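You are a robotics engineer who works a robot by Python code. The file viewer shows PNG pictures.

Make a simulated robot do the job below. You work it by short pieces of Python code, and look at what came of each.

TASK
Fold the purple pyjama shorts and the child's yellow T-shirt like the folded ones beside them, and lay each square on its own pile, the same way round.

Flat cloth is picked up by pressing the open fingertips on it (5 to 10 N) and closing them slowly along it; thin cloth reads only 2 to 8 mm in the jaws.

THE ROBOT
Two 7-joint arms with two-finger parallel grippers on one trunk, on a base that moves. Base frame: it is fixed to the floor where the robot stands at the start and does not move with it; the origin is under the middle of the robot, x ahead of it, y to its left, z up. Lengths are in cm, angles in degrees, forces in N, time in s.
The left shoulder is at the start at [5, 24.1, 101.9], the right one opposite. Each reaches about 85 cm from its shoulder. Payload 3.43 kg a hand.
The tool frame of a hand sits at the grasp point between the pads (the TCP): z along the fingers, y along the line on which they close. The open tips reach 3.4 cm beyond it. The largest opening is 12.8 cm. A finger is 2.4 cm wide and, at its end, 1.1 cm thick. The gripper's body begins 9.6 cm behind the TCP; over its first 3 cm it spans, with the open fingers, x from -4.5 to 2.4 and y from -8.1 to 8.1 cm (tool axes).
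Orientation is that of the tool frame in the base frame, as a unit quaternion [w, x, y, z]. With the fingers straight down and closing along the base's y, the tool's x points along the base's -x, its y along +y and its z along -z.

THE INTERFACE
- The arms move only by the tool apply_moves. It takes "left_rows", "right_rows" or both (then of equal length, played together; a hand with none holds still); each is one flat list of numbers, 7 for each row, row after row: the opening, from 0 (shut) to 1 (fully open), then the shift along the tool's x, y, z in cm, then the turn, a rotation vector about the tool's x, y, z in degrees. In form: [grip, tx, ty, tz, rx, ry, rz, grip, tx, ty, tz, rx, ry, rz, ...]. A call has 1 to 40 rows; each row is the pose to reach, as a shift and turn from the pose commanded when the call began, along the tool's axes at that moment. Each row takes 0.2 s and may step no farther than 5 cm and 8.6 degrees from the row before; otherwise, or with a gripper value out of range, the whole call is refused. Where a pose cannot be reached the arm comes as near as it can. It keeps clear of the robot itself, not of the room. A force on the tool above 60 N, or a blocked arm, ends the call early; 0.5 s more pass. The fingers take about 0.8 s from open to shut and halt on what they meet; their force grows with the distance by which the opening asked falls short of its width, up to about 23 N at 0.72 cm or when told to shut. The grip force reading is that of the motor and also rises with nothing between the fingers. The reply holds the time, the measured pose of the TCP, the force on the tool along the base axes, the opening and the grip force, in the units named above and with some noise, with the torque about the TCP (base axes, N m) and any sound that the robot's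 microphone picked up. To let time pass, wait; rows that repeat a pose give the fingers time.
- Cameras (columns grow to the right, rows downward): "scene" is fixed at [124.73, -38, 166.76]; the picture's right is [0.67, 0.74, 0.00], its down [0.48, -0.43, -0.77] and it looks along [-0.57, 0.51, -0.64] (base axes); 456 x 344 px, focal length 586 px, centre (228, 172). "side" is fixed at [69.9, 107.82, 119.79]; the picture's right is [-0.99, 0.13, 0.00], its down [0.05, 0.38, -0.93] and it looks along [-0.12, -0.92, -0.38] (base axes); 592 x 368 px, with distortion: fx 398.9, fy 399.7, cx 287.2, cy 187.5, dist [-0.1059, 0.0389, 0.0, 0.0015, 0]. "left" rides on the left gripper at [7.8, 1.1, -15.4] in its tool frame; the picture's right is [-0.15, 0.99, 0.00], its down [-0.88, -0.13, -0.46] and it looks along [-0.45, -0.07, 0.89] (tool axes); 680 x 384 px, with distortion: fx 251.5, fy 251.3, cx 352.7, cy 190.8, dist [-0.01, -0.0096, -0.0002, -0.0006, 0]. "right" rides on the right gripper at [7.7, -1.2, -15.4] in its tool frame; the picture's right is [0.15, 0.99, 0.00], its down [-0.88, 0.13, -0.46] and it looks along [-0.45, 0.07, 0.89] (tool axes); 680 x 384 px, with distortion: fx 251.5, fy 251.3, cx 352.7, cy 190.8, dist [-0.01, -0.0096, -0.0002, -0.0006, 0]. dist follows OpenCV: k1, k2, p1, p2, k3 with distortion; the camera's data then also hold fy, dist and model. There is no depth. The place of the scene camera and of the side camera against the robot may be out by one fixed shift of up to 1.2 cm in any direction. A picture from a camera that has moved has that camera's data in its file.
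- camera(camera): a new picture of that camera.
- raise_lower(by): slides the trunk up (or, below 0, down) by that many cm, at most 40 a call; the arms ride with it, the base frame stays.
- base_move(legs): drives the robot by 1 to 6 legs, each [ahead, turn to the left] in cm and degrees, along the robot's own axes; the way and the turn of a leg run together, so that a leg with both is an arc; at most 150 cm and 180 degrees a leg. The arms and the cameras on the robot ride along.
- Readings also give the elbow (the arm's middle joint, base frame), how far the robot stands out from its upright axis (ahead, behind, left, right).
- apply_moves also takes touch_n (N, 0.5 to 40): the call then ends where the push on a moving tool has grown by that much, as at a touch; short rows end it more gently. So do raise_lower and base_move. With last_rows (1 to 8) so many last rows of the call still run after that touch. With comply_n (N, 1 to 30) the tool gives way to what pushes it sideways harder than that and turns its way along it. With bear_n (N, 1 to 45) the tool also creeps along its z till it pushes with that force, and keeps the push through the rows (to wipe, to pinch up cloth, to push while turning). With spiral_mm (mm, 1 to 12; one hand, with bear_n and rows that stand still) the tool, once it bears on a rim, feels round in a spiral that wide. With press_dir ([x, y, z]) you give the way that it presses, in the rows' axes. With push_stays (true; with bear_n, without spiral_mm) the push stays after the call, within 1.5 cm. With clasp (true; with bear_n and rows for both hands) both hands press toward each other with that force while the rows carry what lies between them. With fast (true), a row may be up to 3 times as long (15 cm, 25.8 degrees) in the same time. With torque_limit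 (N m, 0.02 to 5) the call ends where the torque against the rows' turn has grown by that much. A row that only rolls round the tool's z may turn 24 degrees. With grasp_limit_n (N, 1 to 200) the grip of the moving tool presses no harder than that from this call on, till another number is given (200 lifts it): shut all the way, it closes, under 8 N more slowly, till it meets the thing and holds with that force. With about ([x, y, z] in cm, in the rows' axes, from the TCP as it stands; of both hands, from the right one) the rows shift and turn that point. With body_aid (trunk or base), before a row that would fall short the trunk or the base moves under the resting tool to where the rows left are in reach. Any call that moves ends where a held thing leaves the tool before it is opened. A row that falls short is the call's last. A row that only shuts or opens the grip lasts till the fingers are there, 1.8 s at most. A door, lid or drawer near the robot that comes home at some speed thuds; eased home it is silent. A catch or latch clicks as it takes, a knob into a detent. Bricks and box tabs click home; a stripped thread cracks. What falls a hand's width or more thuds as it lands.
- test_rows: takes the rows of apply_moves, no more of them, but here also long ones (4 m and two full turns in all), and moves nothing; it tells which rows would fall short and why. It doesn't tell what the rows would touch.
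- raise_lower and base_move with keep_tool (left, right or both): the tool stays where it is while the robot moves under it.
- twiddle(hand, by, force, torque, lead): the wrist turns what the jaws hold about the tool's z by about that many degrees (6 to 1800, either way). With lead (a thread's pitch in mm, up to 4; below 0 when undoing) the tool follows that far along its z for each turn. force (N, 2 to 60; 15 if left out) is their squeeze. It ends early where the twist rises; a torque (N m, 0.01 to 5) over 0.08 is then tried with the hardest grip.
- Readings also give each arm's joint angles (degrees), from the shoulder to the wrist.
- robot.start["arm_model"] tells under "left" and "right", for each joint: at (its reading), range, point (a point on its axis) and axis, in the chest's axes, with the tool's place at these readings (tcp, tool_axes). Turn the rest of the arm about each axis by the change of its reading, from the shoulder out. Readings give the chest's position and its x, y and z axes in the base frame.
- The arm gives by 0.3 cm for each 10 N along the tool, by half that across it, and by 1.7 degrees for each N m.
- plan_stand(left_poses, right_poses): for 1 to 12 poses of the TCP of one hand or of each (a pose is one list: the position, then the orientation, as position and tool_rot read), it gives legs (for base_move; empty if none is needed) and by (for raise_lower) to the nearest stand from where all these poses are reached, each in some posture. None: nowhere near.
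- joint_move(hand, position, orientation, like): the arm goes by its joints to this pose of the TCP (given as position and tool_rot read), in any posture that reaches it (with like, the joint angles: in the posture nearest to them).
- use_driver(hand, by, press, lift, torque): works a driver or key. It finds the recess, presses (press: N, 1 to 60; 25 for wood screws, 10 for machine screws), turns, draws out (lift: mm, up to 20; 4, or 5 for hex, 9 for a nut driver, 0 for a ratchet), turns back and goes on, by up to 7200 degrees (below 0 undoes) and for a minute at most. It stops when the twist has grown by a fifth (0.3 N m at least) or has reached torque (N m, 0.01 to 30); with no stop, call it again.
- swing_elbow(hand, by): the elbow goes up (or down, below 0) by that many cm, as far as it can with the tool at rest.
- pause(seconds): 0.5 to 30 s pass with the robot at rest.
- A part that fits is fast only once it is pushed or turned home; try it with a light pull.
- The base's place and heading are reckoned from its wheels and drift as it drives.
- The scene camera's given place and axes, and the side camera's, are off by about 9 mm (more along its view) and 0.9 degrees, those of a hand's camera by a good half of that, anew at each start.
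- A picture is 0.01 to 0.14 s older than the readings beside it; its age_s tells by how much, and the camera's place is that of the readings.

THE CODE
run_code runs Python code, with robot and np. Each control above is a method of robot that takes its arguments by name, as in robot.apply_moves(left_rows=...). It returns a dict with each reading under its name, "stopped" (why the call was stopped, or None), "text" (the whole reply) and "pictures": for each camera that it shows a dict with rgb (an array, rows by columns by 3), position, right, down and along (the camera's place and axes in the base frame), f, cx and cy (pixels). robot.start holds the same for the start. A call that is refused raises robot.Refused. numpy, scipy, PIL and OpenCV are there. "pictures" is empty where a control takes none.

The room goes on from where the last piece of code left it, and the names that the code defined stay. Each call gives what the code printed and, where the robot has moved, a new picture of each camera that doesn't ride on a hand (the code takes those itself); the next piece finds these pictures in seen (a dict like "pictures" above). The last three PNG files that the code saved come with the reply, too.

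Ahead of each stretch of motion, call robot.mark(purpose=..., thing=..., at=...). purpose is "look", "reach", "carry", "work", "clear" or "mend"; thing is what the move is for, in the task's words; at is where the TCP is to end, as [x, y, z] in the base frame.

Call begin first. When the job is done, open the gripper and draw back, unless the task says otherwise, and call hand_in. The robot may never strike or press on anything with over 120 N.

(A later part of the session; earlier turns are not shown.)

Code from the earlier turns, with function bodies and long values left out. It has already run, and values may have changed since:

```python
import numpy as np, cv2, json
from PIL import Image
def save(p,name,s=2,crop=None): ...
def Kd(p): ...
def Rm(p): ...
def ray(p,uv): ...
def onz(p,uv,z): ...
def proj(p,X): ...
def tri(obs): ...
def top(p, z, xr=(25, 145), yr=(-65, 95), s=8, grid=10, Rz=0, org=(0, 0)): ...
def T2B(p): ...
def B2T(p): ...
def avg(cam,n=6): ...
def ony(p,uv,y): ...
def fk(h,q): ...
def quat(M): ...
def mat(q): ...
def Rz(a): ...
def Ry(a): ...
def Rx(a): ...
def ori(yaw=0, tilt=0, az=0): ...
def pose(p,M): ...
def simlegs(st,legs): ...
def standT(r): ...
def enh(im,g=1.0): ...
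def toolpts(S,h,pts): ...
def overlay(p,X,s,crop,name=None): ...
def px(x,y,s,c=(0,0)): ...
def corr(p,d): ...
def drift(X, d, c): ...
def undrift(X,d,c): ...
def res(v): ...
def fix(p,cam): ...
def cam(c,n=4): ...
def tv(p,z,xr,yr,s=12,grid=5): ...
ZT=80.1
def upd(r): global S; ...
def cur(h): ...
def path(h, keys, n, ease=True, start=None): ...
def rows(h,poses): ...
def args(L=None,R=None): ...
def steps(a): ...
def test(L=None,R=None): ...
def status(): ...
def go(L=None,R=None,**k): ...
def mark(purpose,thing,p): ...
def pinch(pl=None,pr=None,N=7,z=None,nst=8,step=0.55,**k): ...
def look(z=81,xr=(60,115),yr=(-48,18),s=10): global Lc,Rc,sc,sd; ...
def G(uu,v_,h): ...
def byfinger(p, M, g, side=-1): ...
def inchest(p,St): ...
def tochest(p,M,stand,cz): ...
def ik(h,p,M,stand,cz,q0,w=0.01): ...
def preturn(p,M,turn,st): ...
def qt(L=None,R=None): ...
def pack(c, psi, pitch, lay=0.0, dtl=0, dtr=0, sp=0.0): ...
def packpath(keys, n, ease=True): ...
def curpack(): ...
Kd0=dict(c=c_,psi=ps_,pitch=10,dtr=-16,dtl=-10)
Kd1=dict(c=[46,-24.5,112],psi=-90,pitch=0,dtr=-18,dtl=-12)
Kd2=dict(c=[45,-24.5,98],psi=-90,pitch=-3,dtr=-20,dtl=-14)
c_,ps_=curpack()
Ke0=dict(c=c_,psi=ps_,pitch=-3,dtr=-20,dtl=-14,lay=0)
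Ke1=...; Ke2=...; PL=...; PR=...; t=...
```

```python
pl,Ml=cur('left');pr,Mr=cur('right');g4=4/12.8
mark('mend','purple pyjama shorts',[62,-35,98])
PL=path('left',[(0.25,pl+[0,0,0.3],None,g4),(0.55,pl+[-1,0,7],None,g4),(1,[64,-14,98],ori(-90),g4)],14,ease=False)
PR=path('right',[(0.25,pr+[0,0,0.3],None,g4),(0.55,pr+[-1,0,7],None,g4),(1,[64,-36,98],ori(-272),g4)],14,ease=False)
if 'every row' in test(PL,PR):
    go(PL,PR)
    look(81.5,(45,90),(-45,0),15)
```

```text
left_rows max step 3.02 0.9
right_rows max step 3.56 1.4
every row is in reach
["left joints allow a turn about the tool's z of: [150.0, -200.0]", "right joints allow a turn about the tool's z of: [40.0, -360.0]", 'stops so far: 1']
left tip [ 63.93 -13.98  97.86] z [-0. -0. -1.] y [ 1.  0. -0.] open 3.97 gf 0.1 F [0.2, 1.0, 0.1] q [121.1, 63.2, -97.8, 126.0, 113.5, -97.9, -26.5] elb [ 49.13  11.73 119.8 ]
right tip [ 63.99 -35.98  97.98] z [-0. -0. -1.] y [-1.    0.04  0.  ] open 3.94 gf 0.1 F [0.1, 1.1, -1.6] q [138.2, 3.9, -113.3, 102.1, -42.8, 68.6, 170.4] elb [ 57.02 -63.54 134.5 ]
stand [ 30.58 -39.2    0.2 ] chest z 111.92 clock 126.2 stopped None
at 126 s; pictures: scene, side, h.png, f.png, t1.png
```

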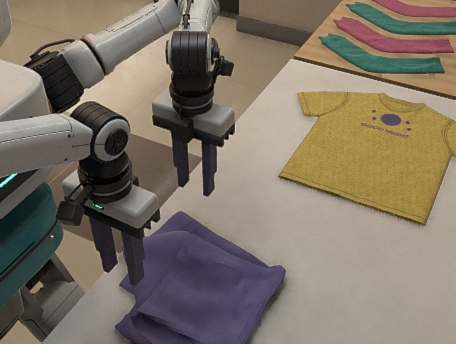

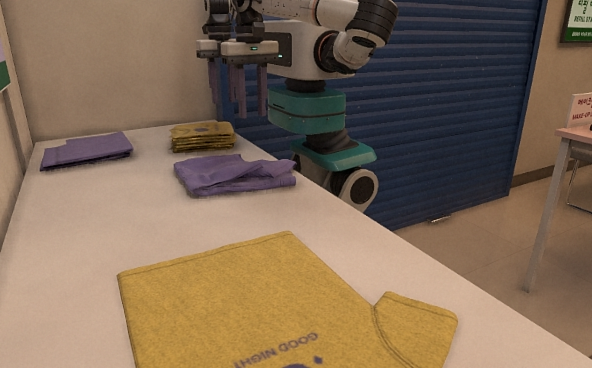

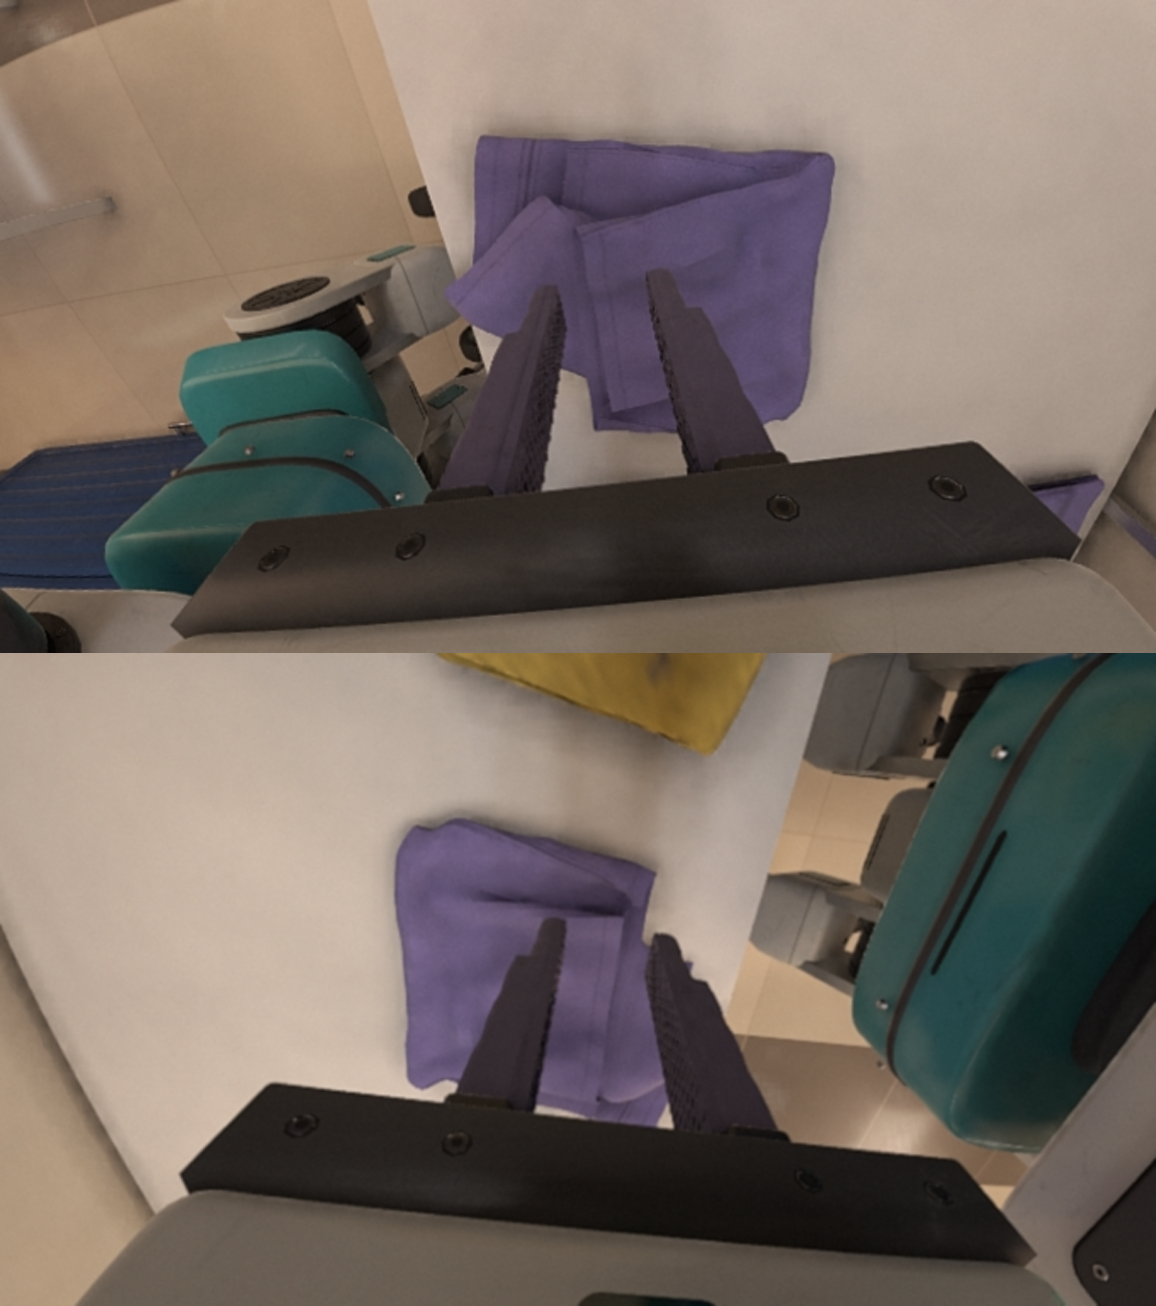

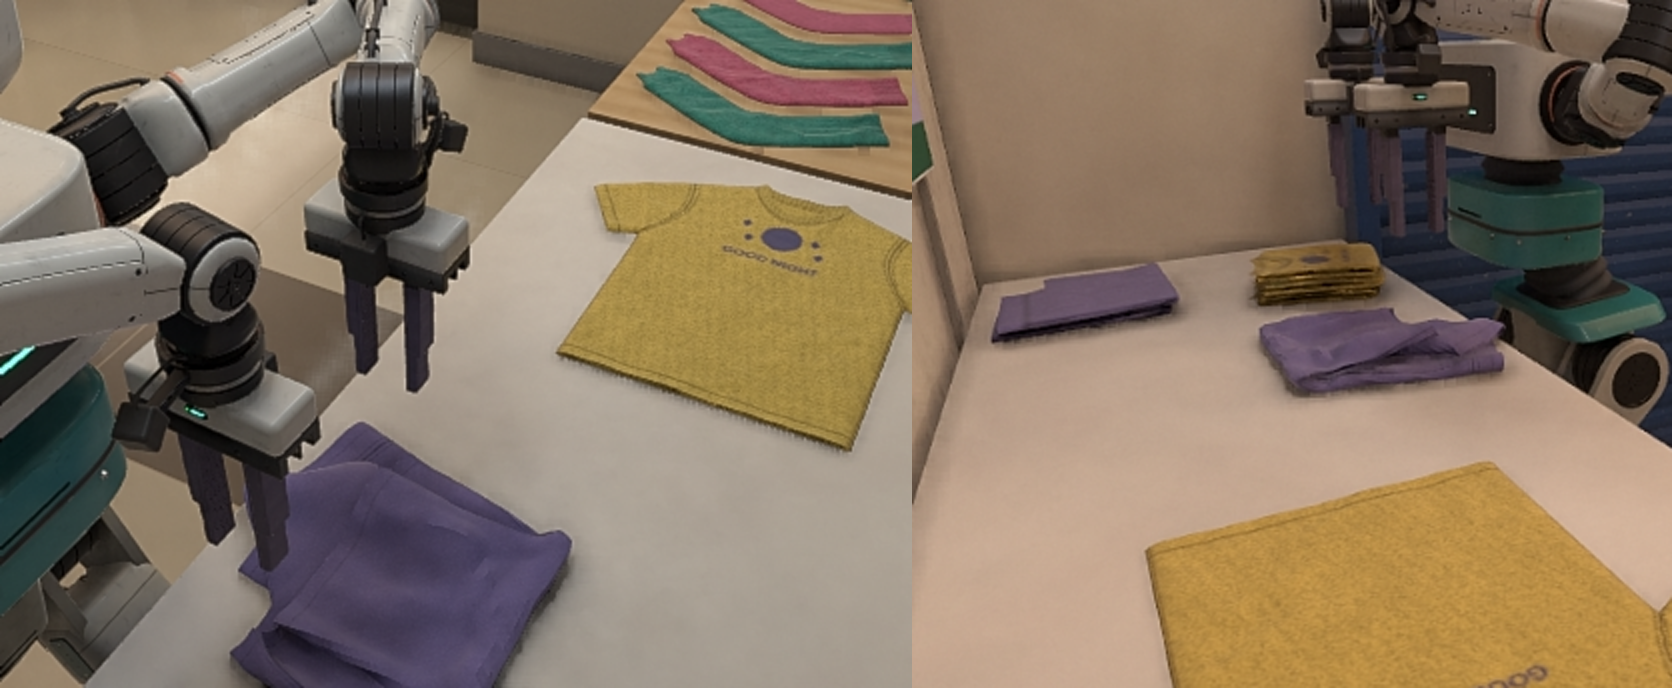

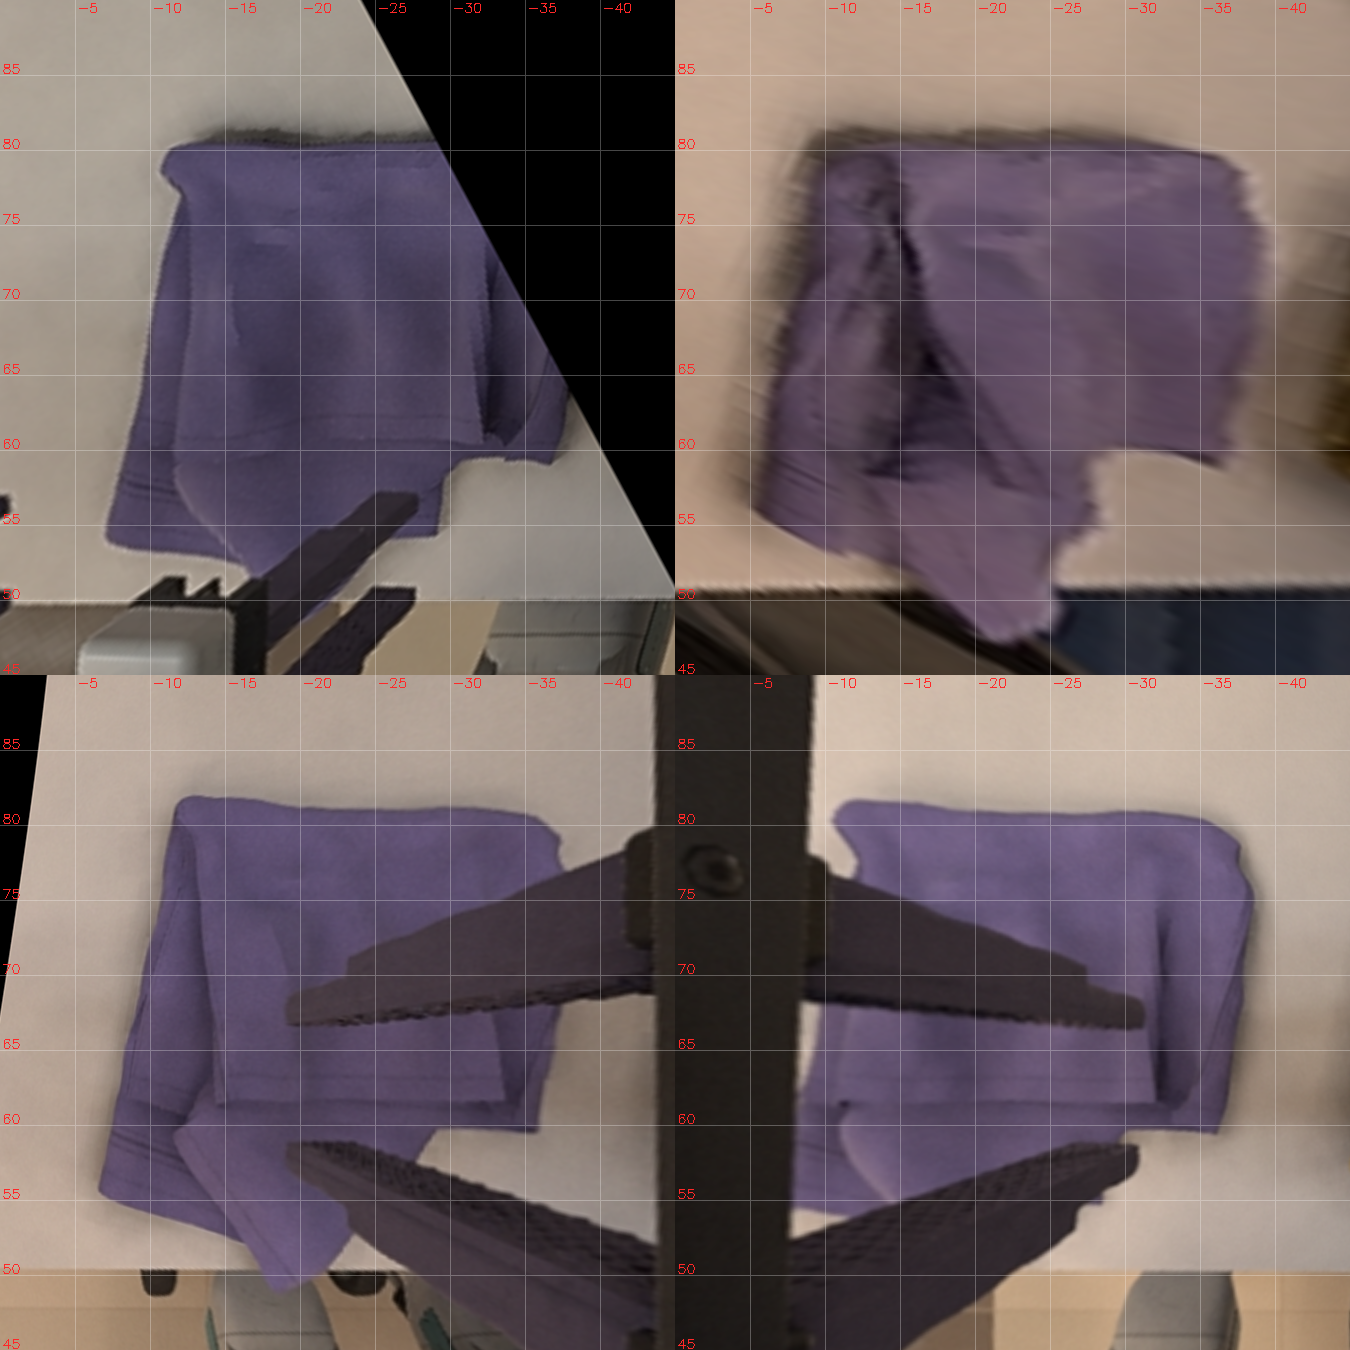

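```python
Lc=cam('left',10);Rc=cam('right',10);sd=cam('side',10);sc=cam('scene',10)
def enh2(im,lo=20,hi=150):
    return np.clip((im.astype(float)-lo)/(hi-lo)*255,0,255).astype(np.uint8)
save(enh2(Lc['rgb'][70:265,255:500],40,160),'l.png',5.5)
save(enh2(Rc['rgb'][85:290,220:420],40,160),'r.png',5.5)
a1=cv2.resize(enh2(sc['rgb'][200:344,105:295],20,130),None,fx=6,fy=6,interpolation=cv2.INTER_CUBIC)
a2=cv2.resize(enh2(sd['rgb'][148:205,165:305],20,140),None,fx=8,fy=8,interpolation=cv2.INTER_CUBIC)
a2=np.pad(a2,((0,0),(0,a1.shape[1]-a2.shape[1]),(0,0)))
Image.fromarray(np.vstack([a1,a2])).save('s.png')
```

```text
at 126 s; pictures: l.png, r.png, s.png
```

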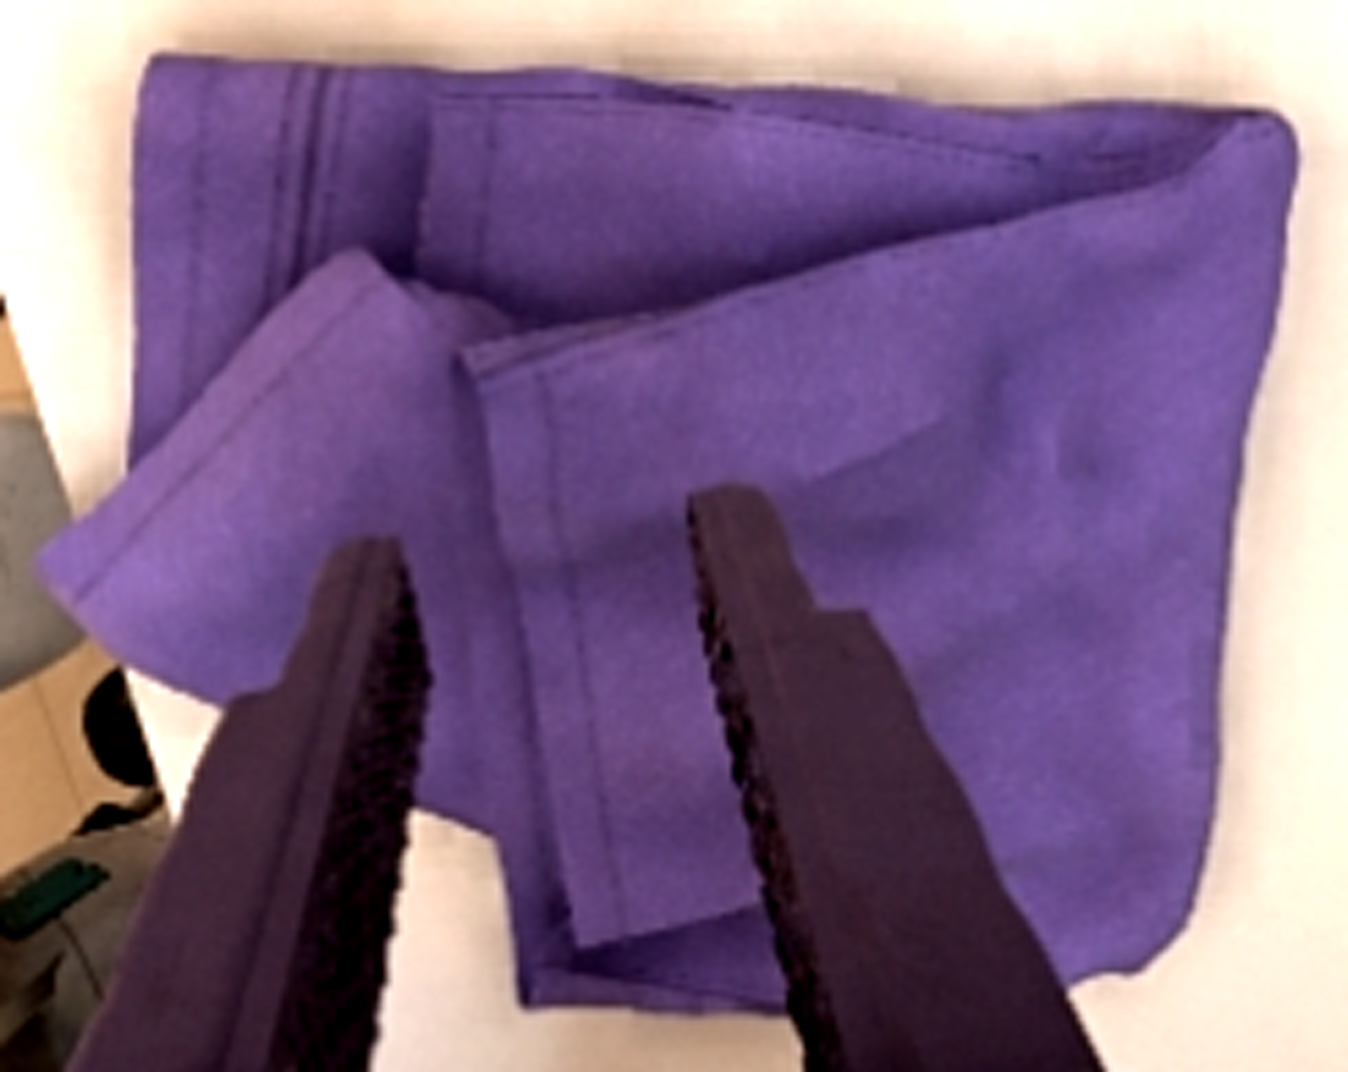

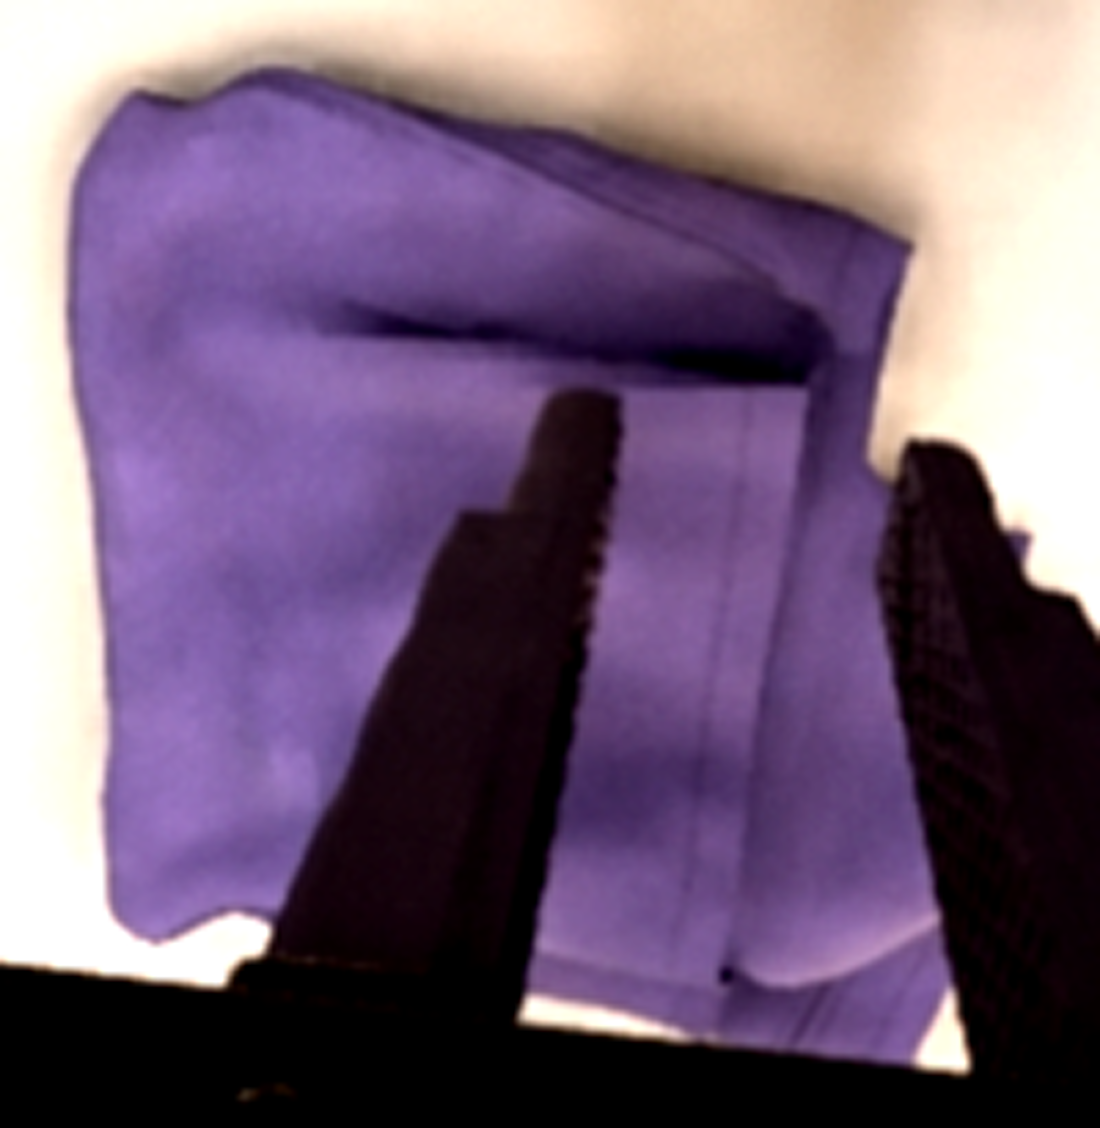

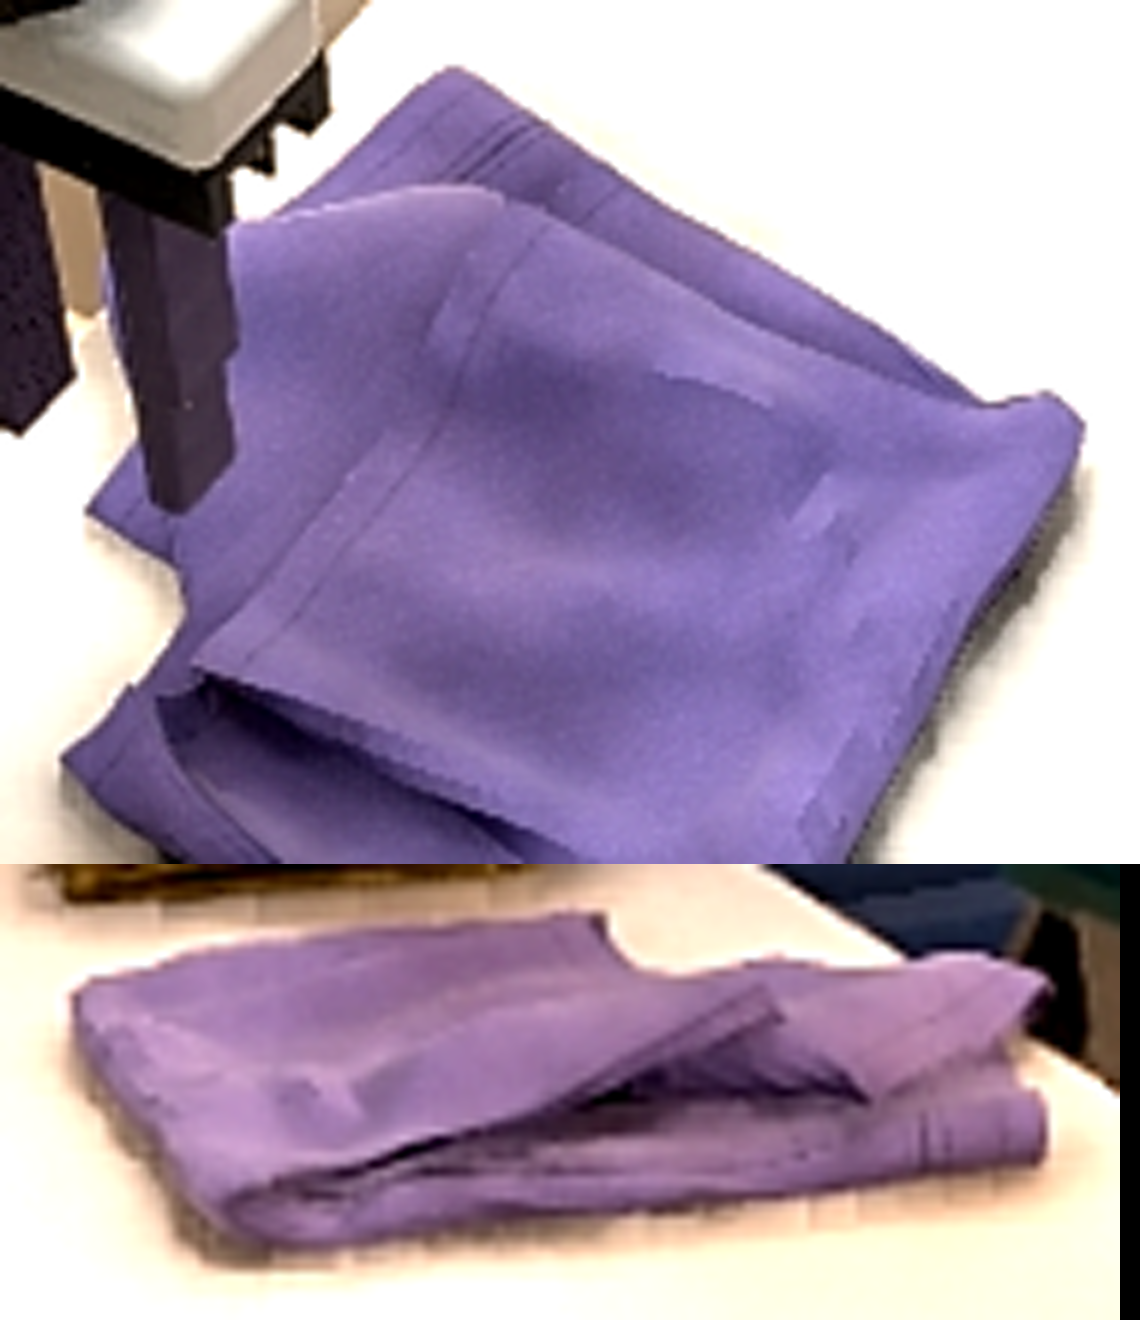

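```python
cl=lambda x,y:(Lc,px(x,y,5.5,(255,70)));cr=lambda x,y:(Rc,px(x,y,5.5,(220,85)));cs=lambda x,y:(sc,px(x,y,6,(105,200)));cd=lambda x,y:(sd,px(x,y-864,8,(165,148)))
def T3(*o):
    X,e=tri(o);return B2T(X),e
print('A inner',T3(cl(465,362),cr(722,988),cs(505,200)),T3(cl(465,362),cd(775,995)))
print('A stitch inner',T3(cl(538,368),cr(672,980),cs(545,222)))
print('A pleat',T3(cl(580,945),cr(806,386),cs(192,665)))
print('A outer',T3(cl(522,1005),cr(913,245),cs(62,762)))
print('B pleat',T3(cl(360,250),cd(868,1098)))
print('B outer',T3(cl(37,565),cd(1055,985)))
print('waist c',T3(cl(150,55),cs(452,68)))
print('A waist',T3(cr(1030,535),cs(87,512)))
print('crotch corner',T3(cl(1285,120),cr(150,940),cs(1070,405)))
for y in(0,):
    for p_ in[(600,335),(700,305),(800,272),(900,240)]:
        print(p_,[B2T(onz(Lc,cl(*p_)[1],z)).round(1) for z in(83,84,85)])
print('B inner',[B2T(onz(Lc,cl(433,97)[1],z)).round(1) for z in(81.5,82,82.5)])
# profile of the inner edge as the side camera sees it
for p_ in[(775,1010),(700,1055),(620,1095),(540,1120),(700,1100),(800,1100)]:
    o,v_=ray(sd,cd(*p_)[1]);o=B2T(o);v_=B2T(v_);print(p_,(o+v_*(-12.5-o[1])/v_[1]).round(1))
```

```text
A inner (array([ 61.52, -14.13,  84.99]), [0.44, 0.36, 0.76]) (array([ 61.62, -13.59,  85.45]), [0.3, 0.3])
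A stitch inner (array([ 63.14, -14.47,  85.15]), [0.44, 0.29, 0.69])
A pleat (array([ 61.6 , -32.67,  82.78]), [0.28, 0.22, 0.46])
A outer (array([ 59.24, -36.21,  80.96]), [0.23, 0.28, 0.44])
B pleat (array([ 59.34, -11.37,  82.24]), [0.24, 0.24])
B outer (array([ 49.01, -18.01,  82.37]), [0.33, 0.33])
waist c (array([54.71, -6.8 , 81.13]), [0.8, 0.8])
A waist (array([ 54.78, -28.96,  81.96]), [0.35, 0.35])
crotch corner (array([ 80.14, -11.89,  83.05]), [0.69, 0.34, 0.37])
(600, 335) [array([ 65. , -14.2,  83. ]), array([ 65. , -13.9,  84. ]), array([ 65. , -13.7,  85. ])]
(700, 305) [array([ 67.4, -13.8,  83. ]), array([ 67.3, -13.6,  84. ]), array([ 67.3, -13.4,  85. ])]
(800, 272) [array([ 69.8, -13.4,  83. ]), array([ 69.7, -13.2,  84. ]), array([ 69.5, -13. ,  85. ])]
(900, 240) [array([ 72.2, -13. ,  83. ]), array([ 72. , -12.8,  84. ]), array([ 71.7, -12.6,  85. ])]
B inner [array([61.9, -8.4, 81.5]), array([61.9, -8.4, 82. ]), array([62. , -8.4, 82.5])]
(775, 1010) [ 61.8 -12.5  85.3]
(700, 1055) [ 64.4 -12.5  84.2]
(620, 1095) [ 67.2 -12.5  83.4]
(540, 1120) [ 69.8 -12.5  83. ]
(700, 1100) [ 64.5 -12.5  82.7]
(800, 1100) [ 61.  -12.5  82.1]
at 126 s; pictures: none, as the robot has not moved
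```

```python
g3=3.3/12.8
fL=np.array([63.9,-15.6,ZT]);fR=np.array([61.6,-34.7,ZT]);ML=ori(-90);MR=ori(-272)
mark('mend','purple pyjama shorts',fR)
PL=path('left',[(1,fL+[0,0,6.5],ML,g3)],7)
PR=path('right',[(1,fR+[0,0,4.0],MR,g3)],7)
if 'every row' in test(PL,PR):
    go(PL,PR)
    r=pinch(fL+[0,0,3.6],fR+[0,0,1.8],N=4,nst=9,step=0.8)
    look(81.5,(45,90),(-45,0),15)
```

```text
left_rows max step 1.98 0.1
right_rows max step 2.47 0.0
every row is in reach
["left joints allow a turn about the tool's z of: [150.0, -190.0]", "right joints allow a turn about the tool's z of: [0.0, -360.0]", 'stops so far: 1']
left tip [ 63.91 -15.63  86.6 ] z [-0.  0. -1.] y [ 1.  0. -0.] open 3.38 gf 0.0 F [0.2, 1.2, 1.5] q [107.4, 61.8, -105.9, 132.1, 95.7, -84.5, -21.1] elb [ 51.33  11.36 116.3 ]
right tip [ 61.62 -34.67  84.06] z [ 0. -0. -1.] y [-1.    0.04 -0.  ] open 3.35 gf 0.0 F [-1.8, -0.2, -1.8] q [137.2, -13.3, -129.4, 109.3, -40.9, 40.0, 172.8] elb [ 56.8  -54.65 133.  ]
stand [ 30.58 -39.2    0.2 ] chest z 111.96 clock 128.0 stopped None
["left joints allow a turn about the tool's z of: [150.0, -190.0]", "right joints allow a turn about the tool's z of: [0.0, -360.0]", 'the right upper arm leant on something, up to 46 N', 'hardest press of base, trunk or arm so far: 45 N', 'stops so far: 2', "stopped in row 3 (right hand): the arm was blocked (upper arm on the robot's body); the commanded pose is now the measured one"]
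left tip [ 63.83 -15.55  85.03] z [-0.  0. -1.] y [ 1.  0. -0.] open 3.38 gf 0.1 F [-0.1, 1.5, 1.7] q [105.3, 62.0, -107.1, 132.4, 93.0, -82.9, -20.9] elb [ 51.37  11.45 115.7 ]
right tip [ 61.78 -34.61  82.56] z [ 0.01  0.   -1.  ] y [-1.    0.04 -0.01] open 3.35 gf 0.1 F [-1.3, 0.7, -1.4] q [135.9, -14.9, -131.2, 109.1, -41.7, 37.3, 173.5] elb [ 57.2  -53.83 132.3 ]
stand [ 30.58 -39.2    0.2 ] chest z 111.96 clock 129.1 stopped stopped in row 3 (right hand): the arm was blocked (upper arm on the robot's body); the commanded pose is now the measured one
at 129 s; hardest press of base, trunk or arm so far: 45 N; pictures: scene, side, h.png, f.png, t1.png
```

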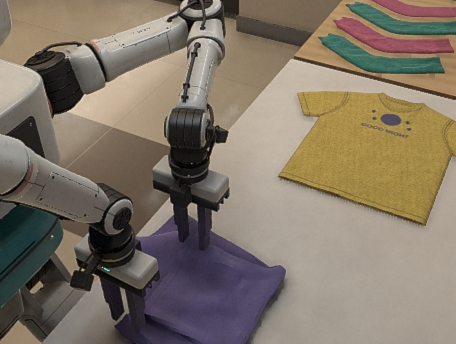

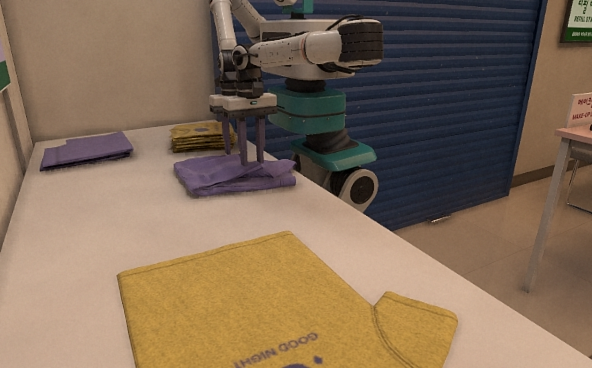

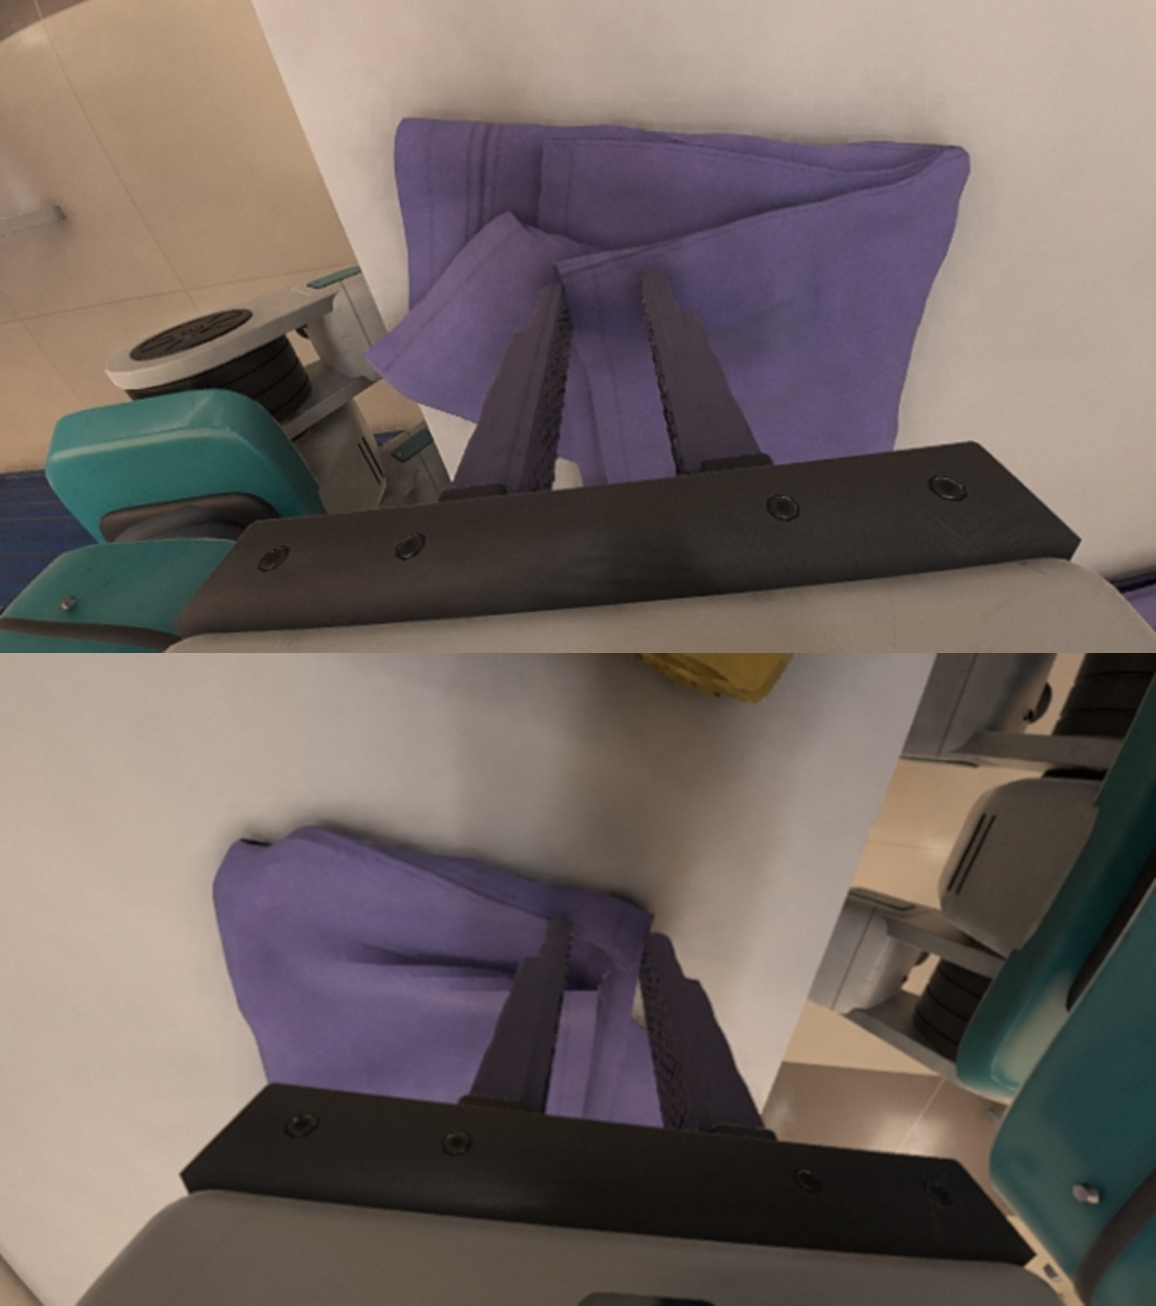

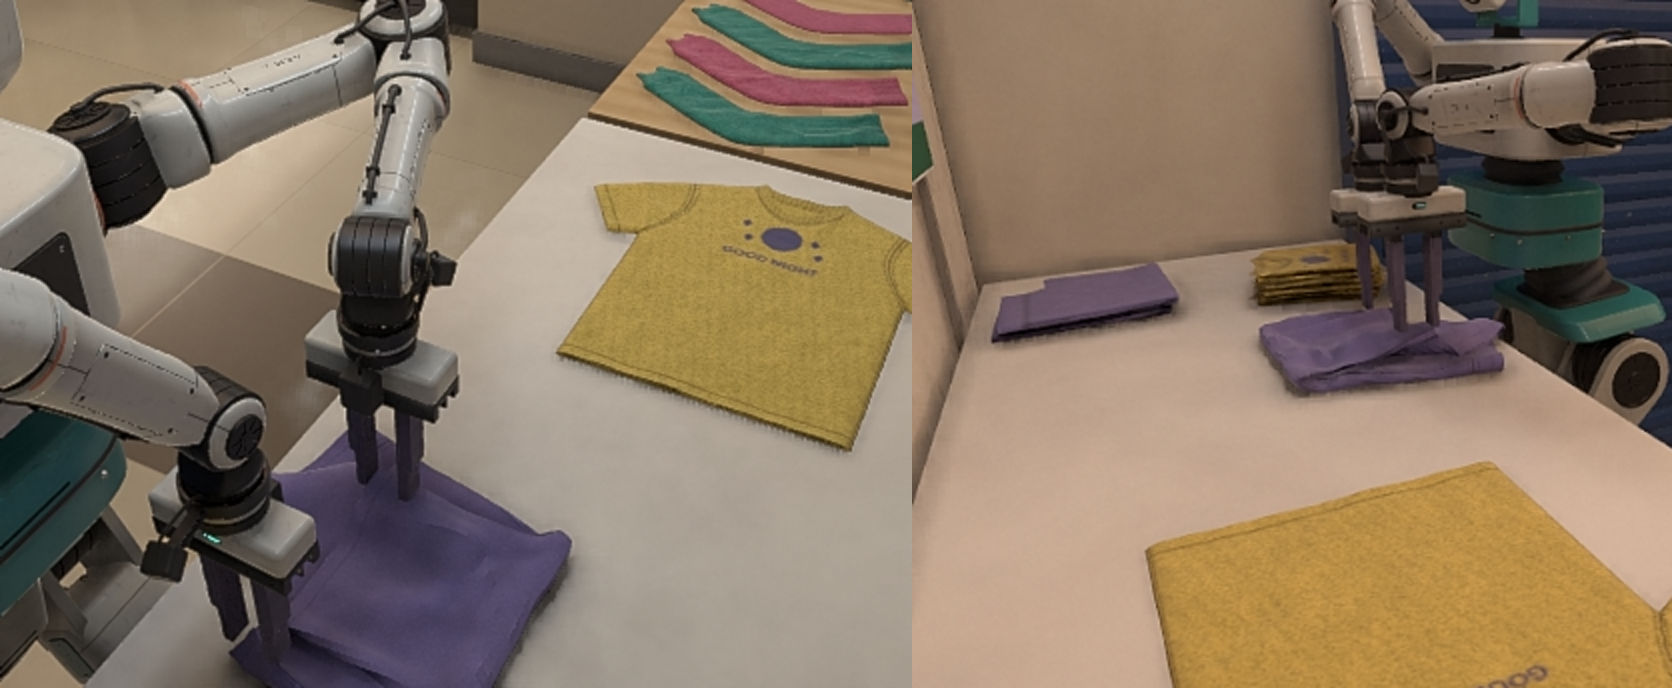

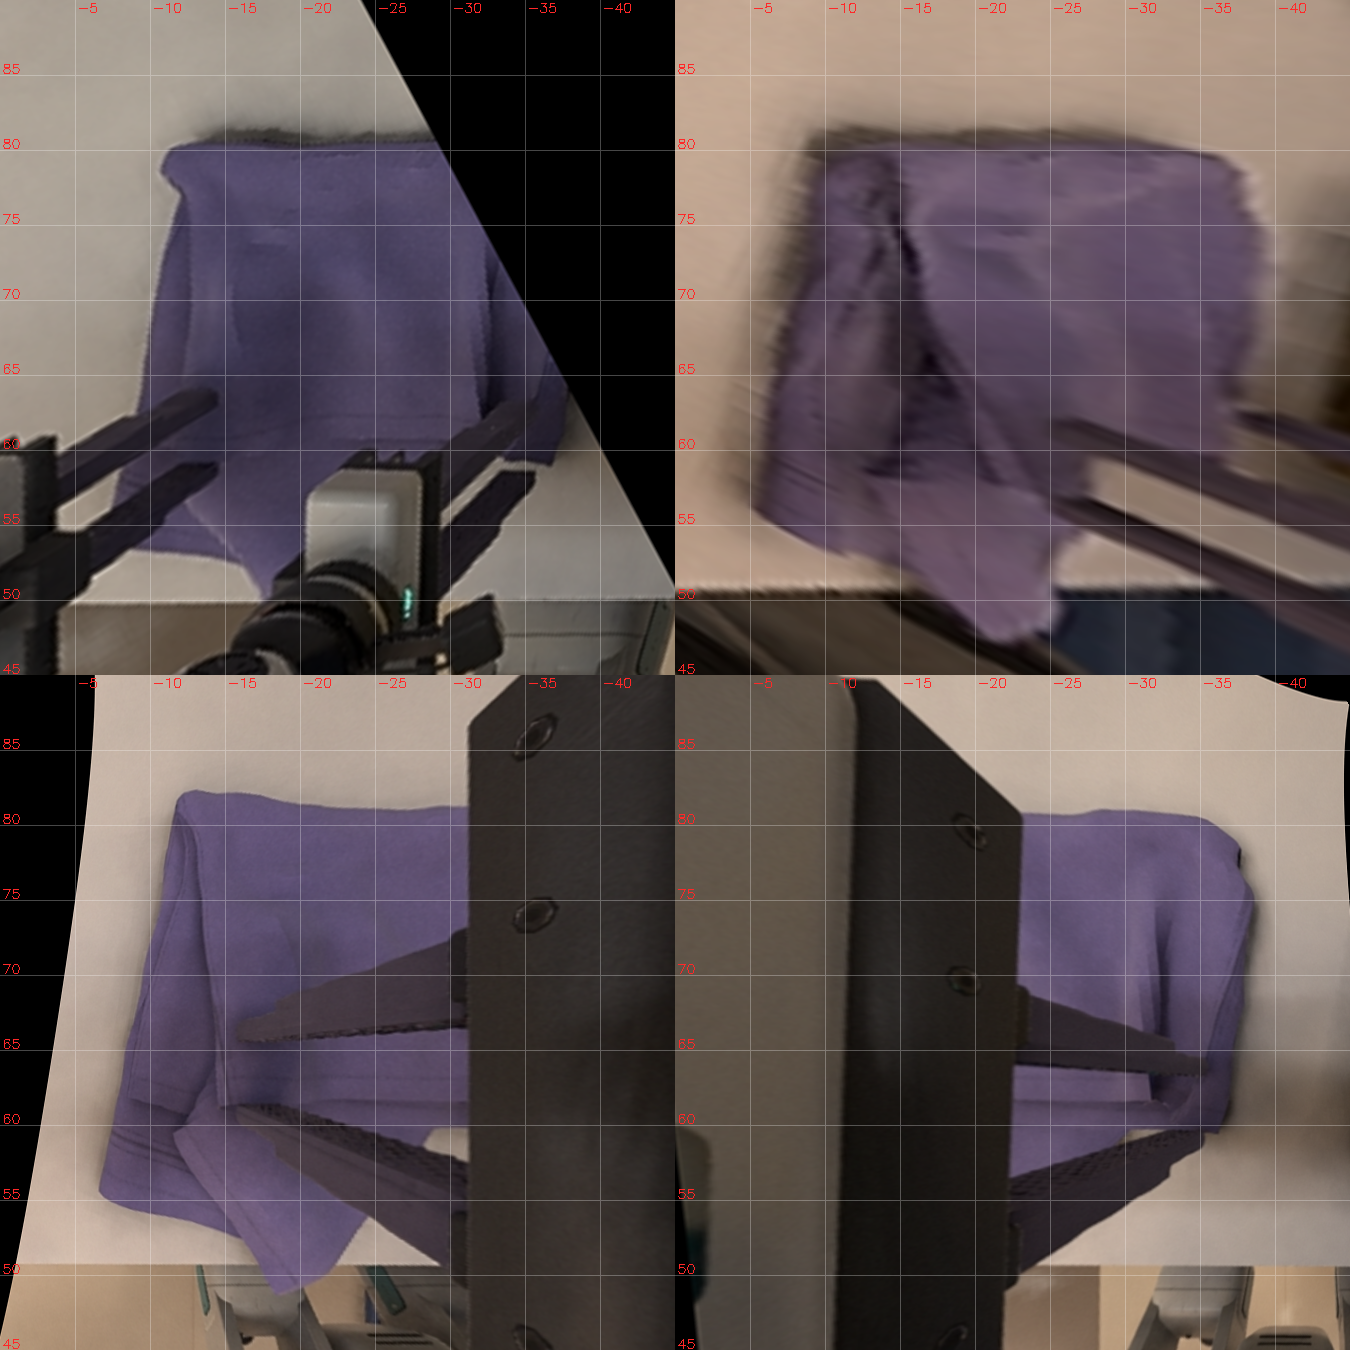

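```python
pr,Mr=cur('right');MR=ori(-90)
top_=fR+[0,0,5.5]
PR=[(pr+[0,0,1.5],ori(-265),g3),(top_,ori(-257),g3)]+[(top_,ori(-257+160*(i+1)/8),g3) for i in range(8)]+[(fR+[0,0,3.2],MR,g3)]
t=test(None,PR+[(fR-[0,0,0.3],MR,g3)])
if 'every row' in t:
    go(None,PR)
```

```text
right_rows max step 3.5 20.0
right hand would fall short: row 11, 12 (row 11: the arm would meet the robot's body; short by 1.1 cm and 171.0 degrees; another posture of the arm reaches the last pose; with body_aid the robot looks for a place from which the rows are in reach)
at 129 s; hardest press of base, trunk or arm so far: 45 N; pictures: scene, side
```

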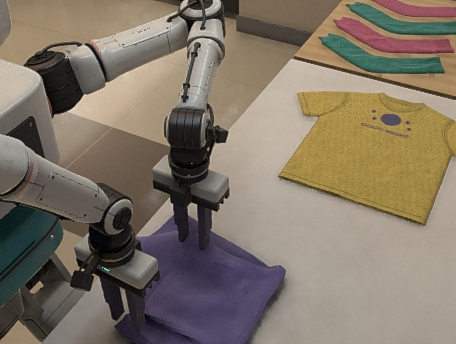

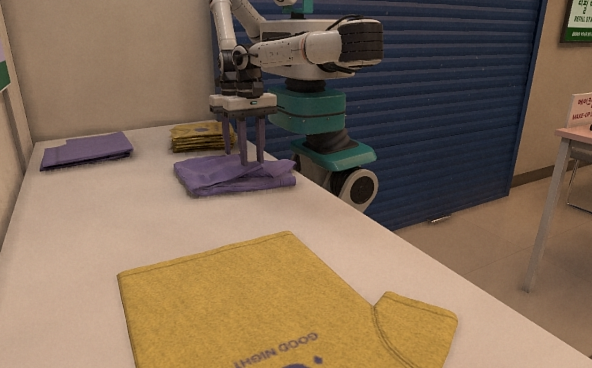

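```python
MR=ori(-95)
PR=[(pr+[0,0,1.5],ori(-265),g3),(top_,ori(-257),g3)]+[(top_,ori(-257+155*(i+1)/8),g3) for i in range(8)]+[(fR+[0,0,3.2],MR,g3)]
t=test(None,PR+[(fR-[0,0,0.3],MR,g3)])
if 'every row' in t:
    go(None,PR)
```

```text
right_rows max step 3.5 19.4
every row is in reach
["right joints allow a turn about the tool's z of: [170.0, -190.0]", 'the right upper arm leant on something, up to 21 N', 'hardest press of base, trunk or arm so far: 45 N', 'stops so far: 2']
left tip [ 63.85 -15.54  85.05] z [-0.  0. -1.] y [ 1.  0. -0.] open 3.38 gf 0.1 F [-0.2, 1.4, 1.4] q [105.3, 62.0, -107.0, 132.4, 92.9, -82.9, -20.9] elb [ 51.37  11.45 115.7 ]
right tip [ 61.49 -34.71  83.22] z [-0. -0. -1.] y [ 1.   -0.08 -0.  ] open 3.35 gf 0.1 F [-1.4, 1.2, -2.3] q [111.2, 0.9, -111.0, 109.2, -74.9, 64.6, 15.6] elb [ 64.84 -61.88 122.5 ]
stand [ 30.58 -39.2    0.2 ] chest z 111.96 clock 131.8 stopped None
at 132 s; hardest press of base, trunk or arm so far: 45 N; pictures: scene, side
```

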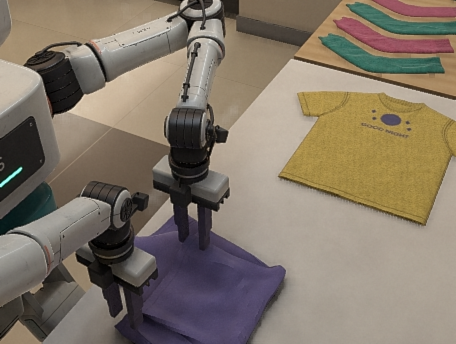

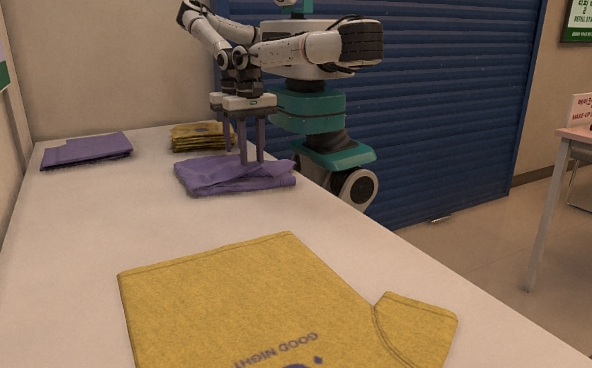

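```python
r=pinch(fL+[0,0,3.4],fR+[0.1,0,1.6],N=4,nst=9,step=0.8)
look(81.5,(45,90),(-45,0),15)
```

```text
["left joints allow a turn about the tool's z of: [150.0, -190.0]", "right joints allow a turn about the tool's z of: [160.0, -190.0]", 'hardest press of base, trunk or arm so far: 45 N', 'stops so far: 2']
left tip [ 63.82 -15.59  82.38] z [-0.  0. -1.] y [ 1.  0. -0.] open 0.0 gf 17.9 F [-0.1, 1.9, 4.1] q [101.5, 61.6, -108.9, 132.1, 88.2, -80.1, -20.2] elb [ 51.74  11.32 114.6 ]
right tip [ 61.77 -34.7   80.39] z [ 0.01  0.   -1.  ] y [ 1.   -0.08  0.01] open 0.62 gf 2.5 F [1.5, 0.9, 4.0] q [108.5, -0.3, -114.1, 108.5, -78.8, 62.0, 17.0] elb [ 65.29 -61.19 121.  ]
stand [ 30.58 -39.2    0.2 ] chest z 111.96 clock 141.4 stopped None
at 144 s; hardest press of base, trunk or arm so far: 45 N; pictures: scene, side, h.png, f.png, t1.png
```

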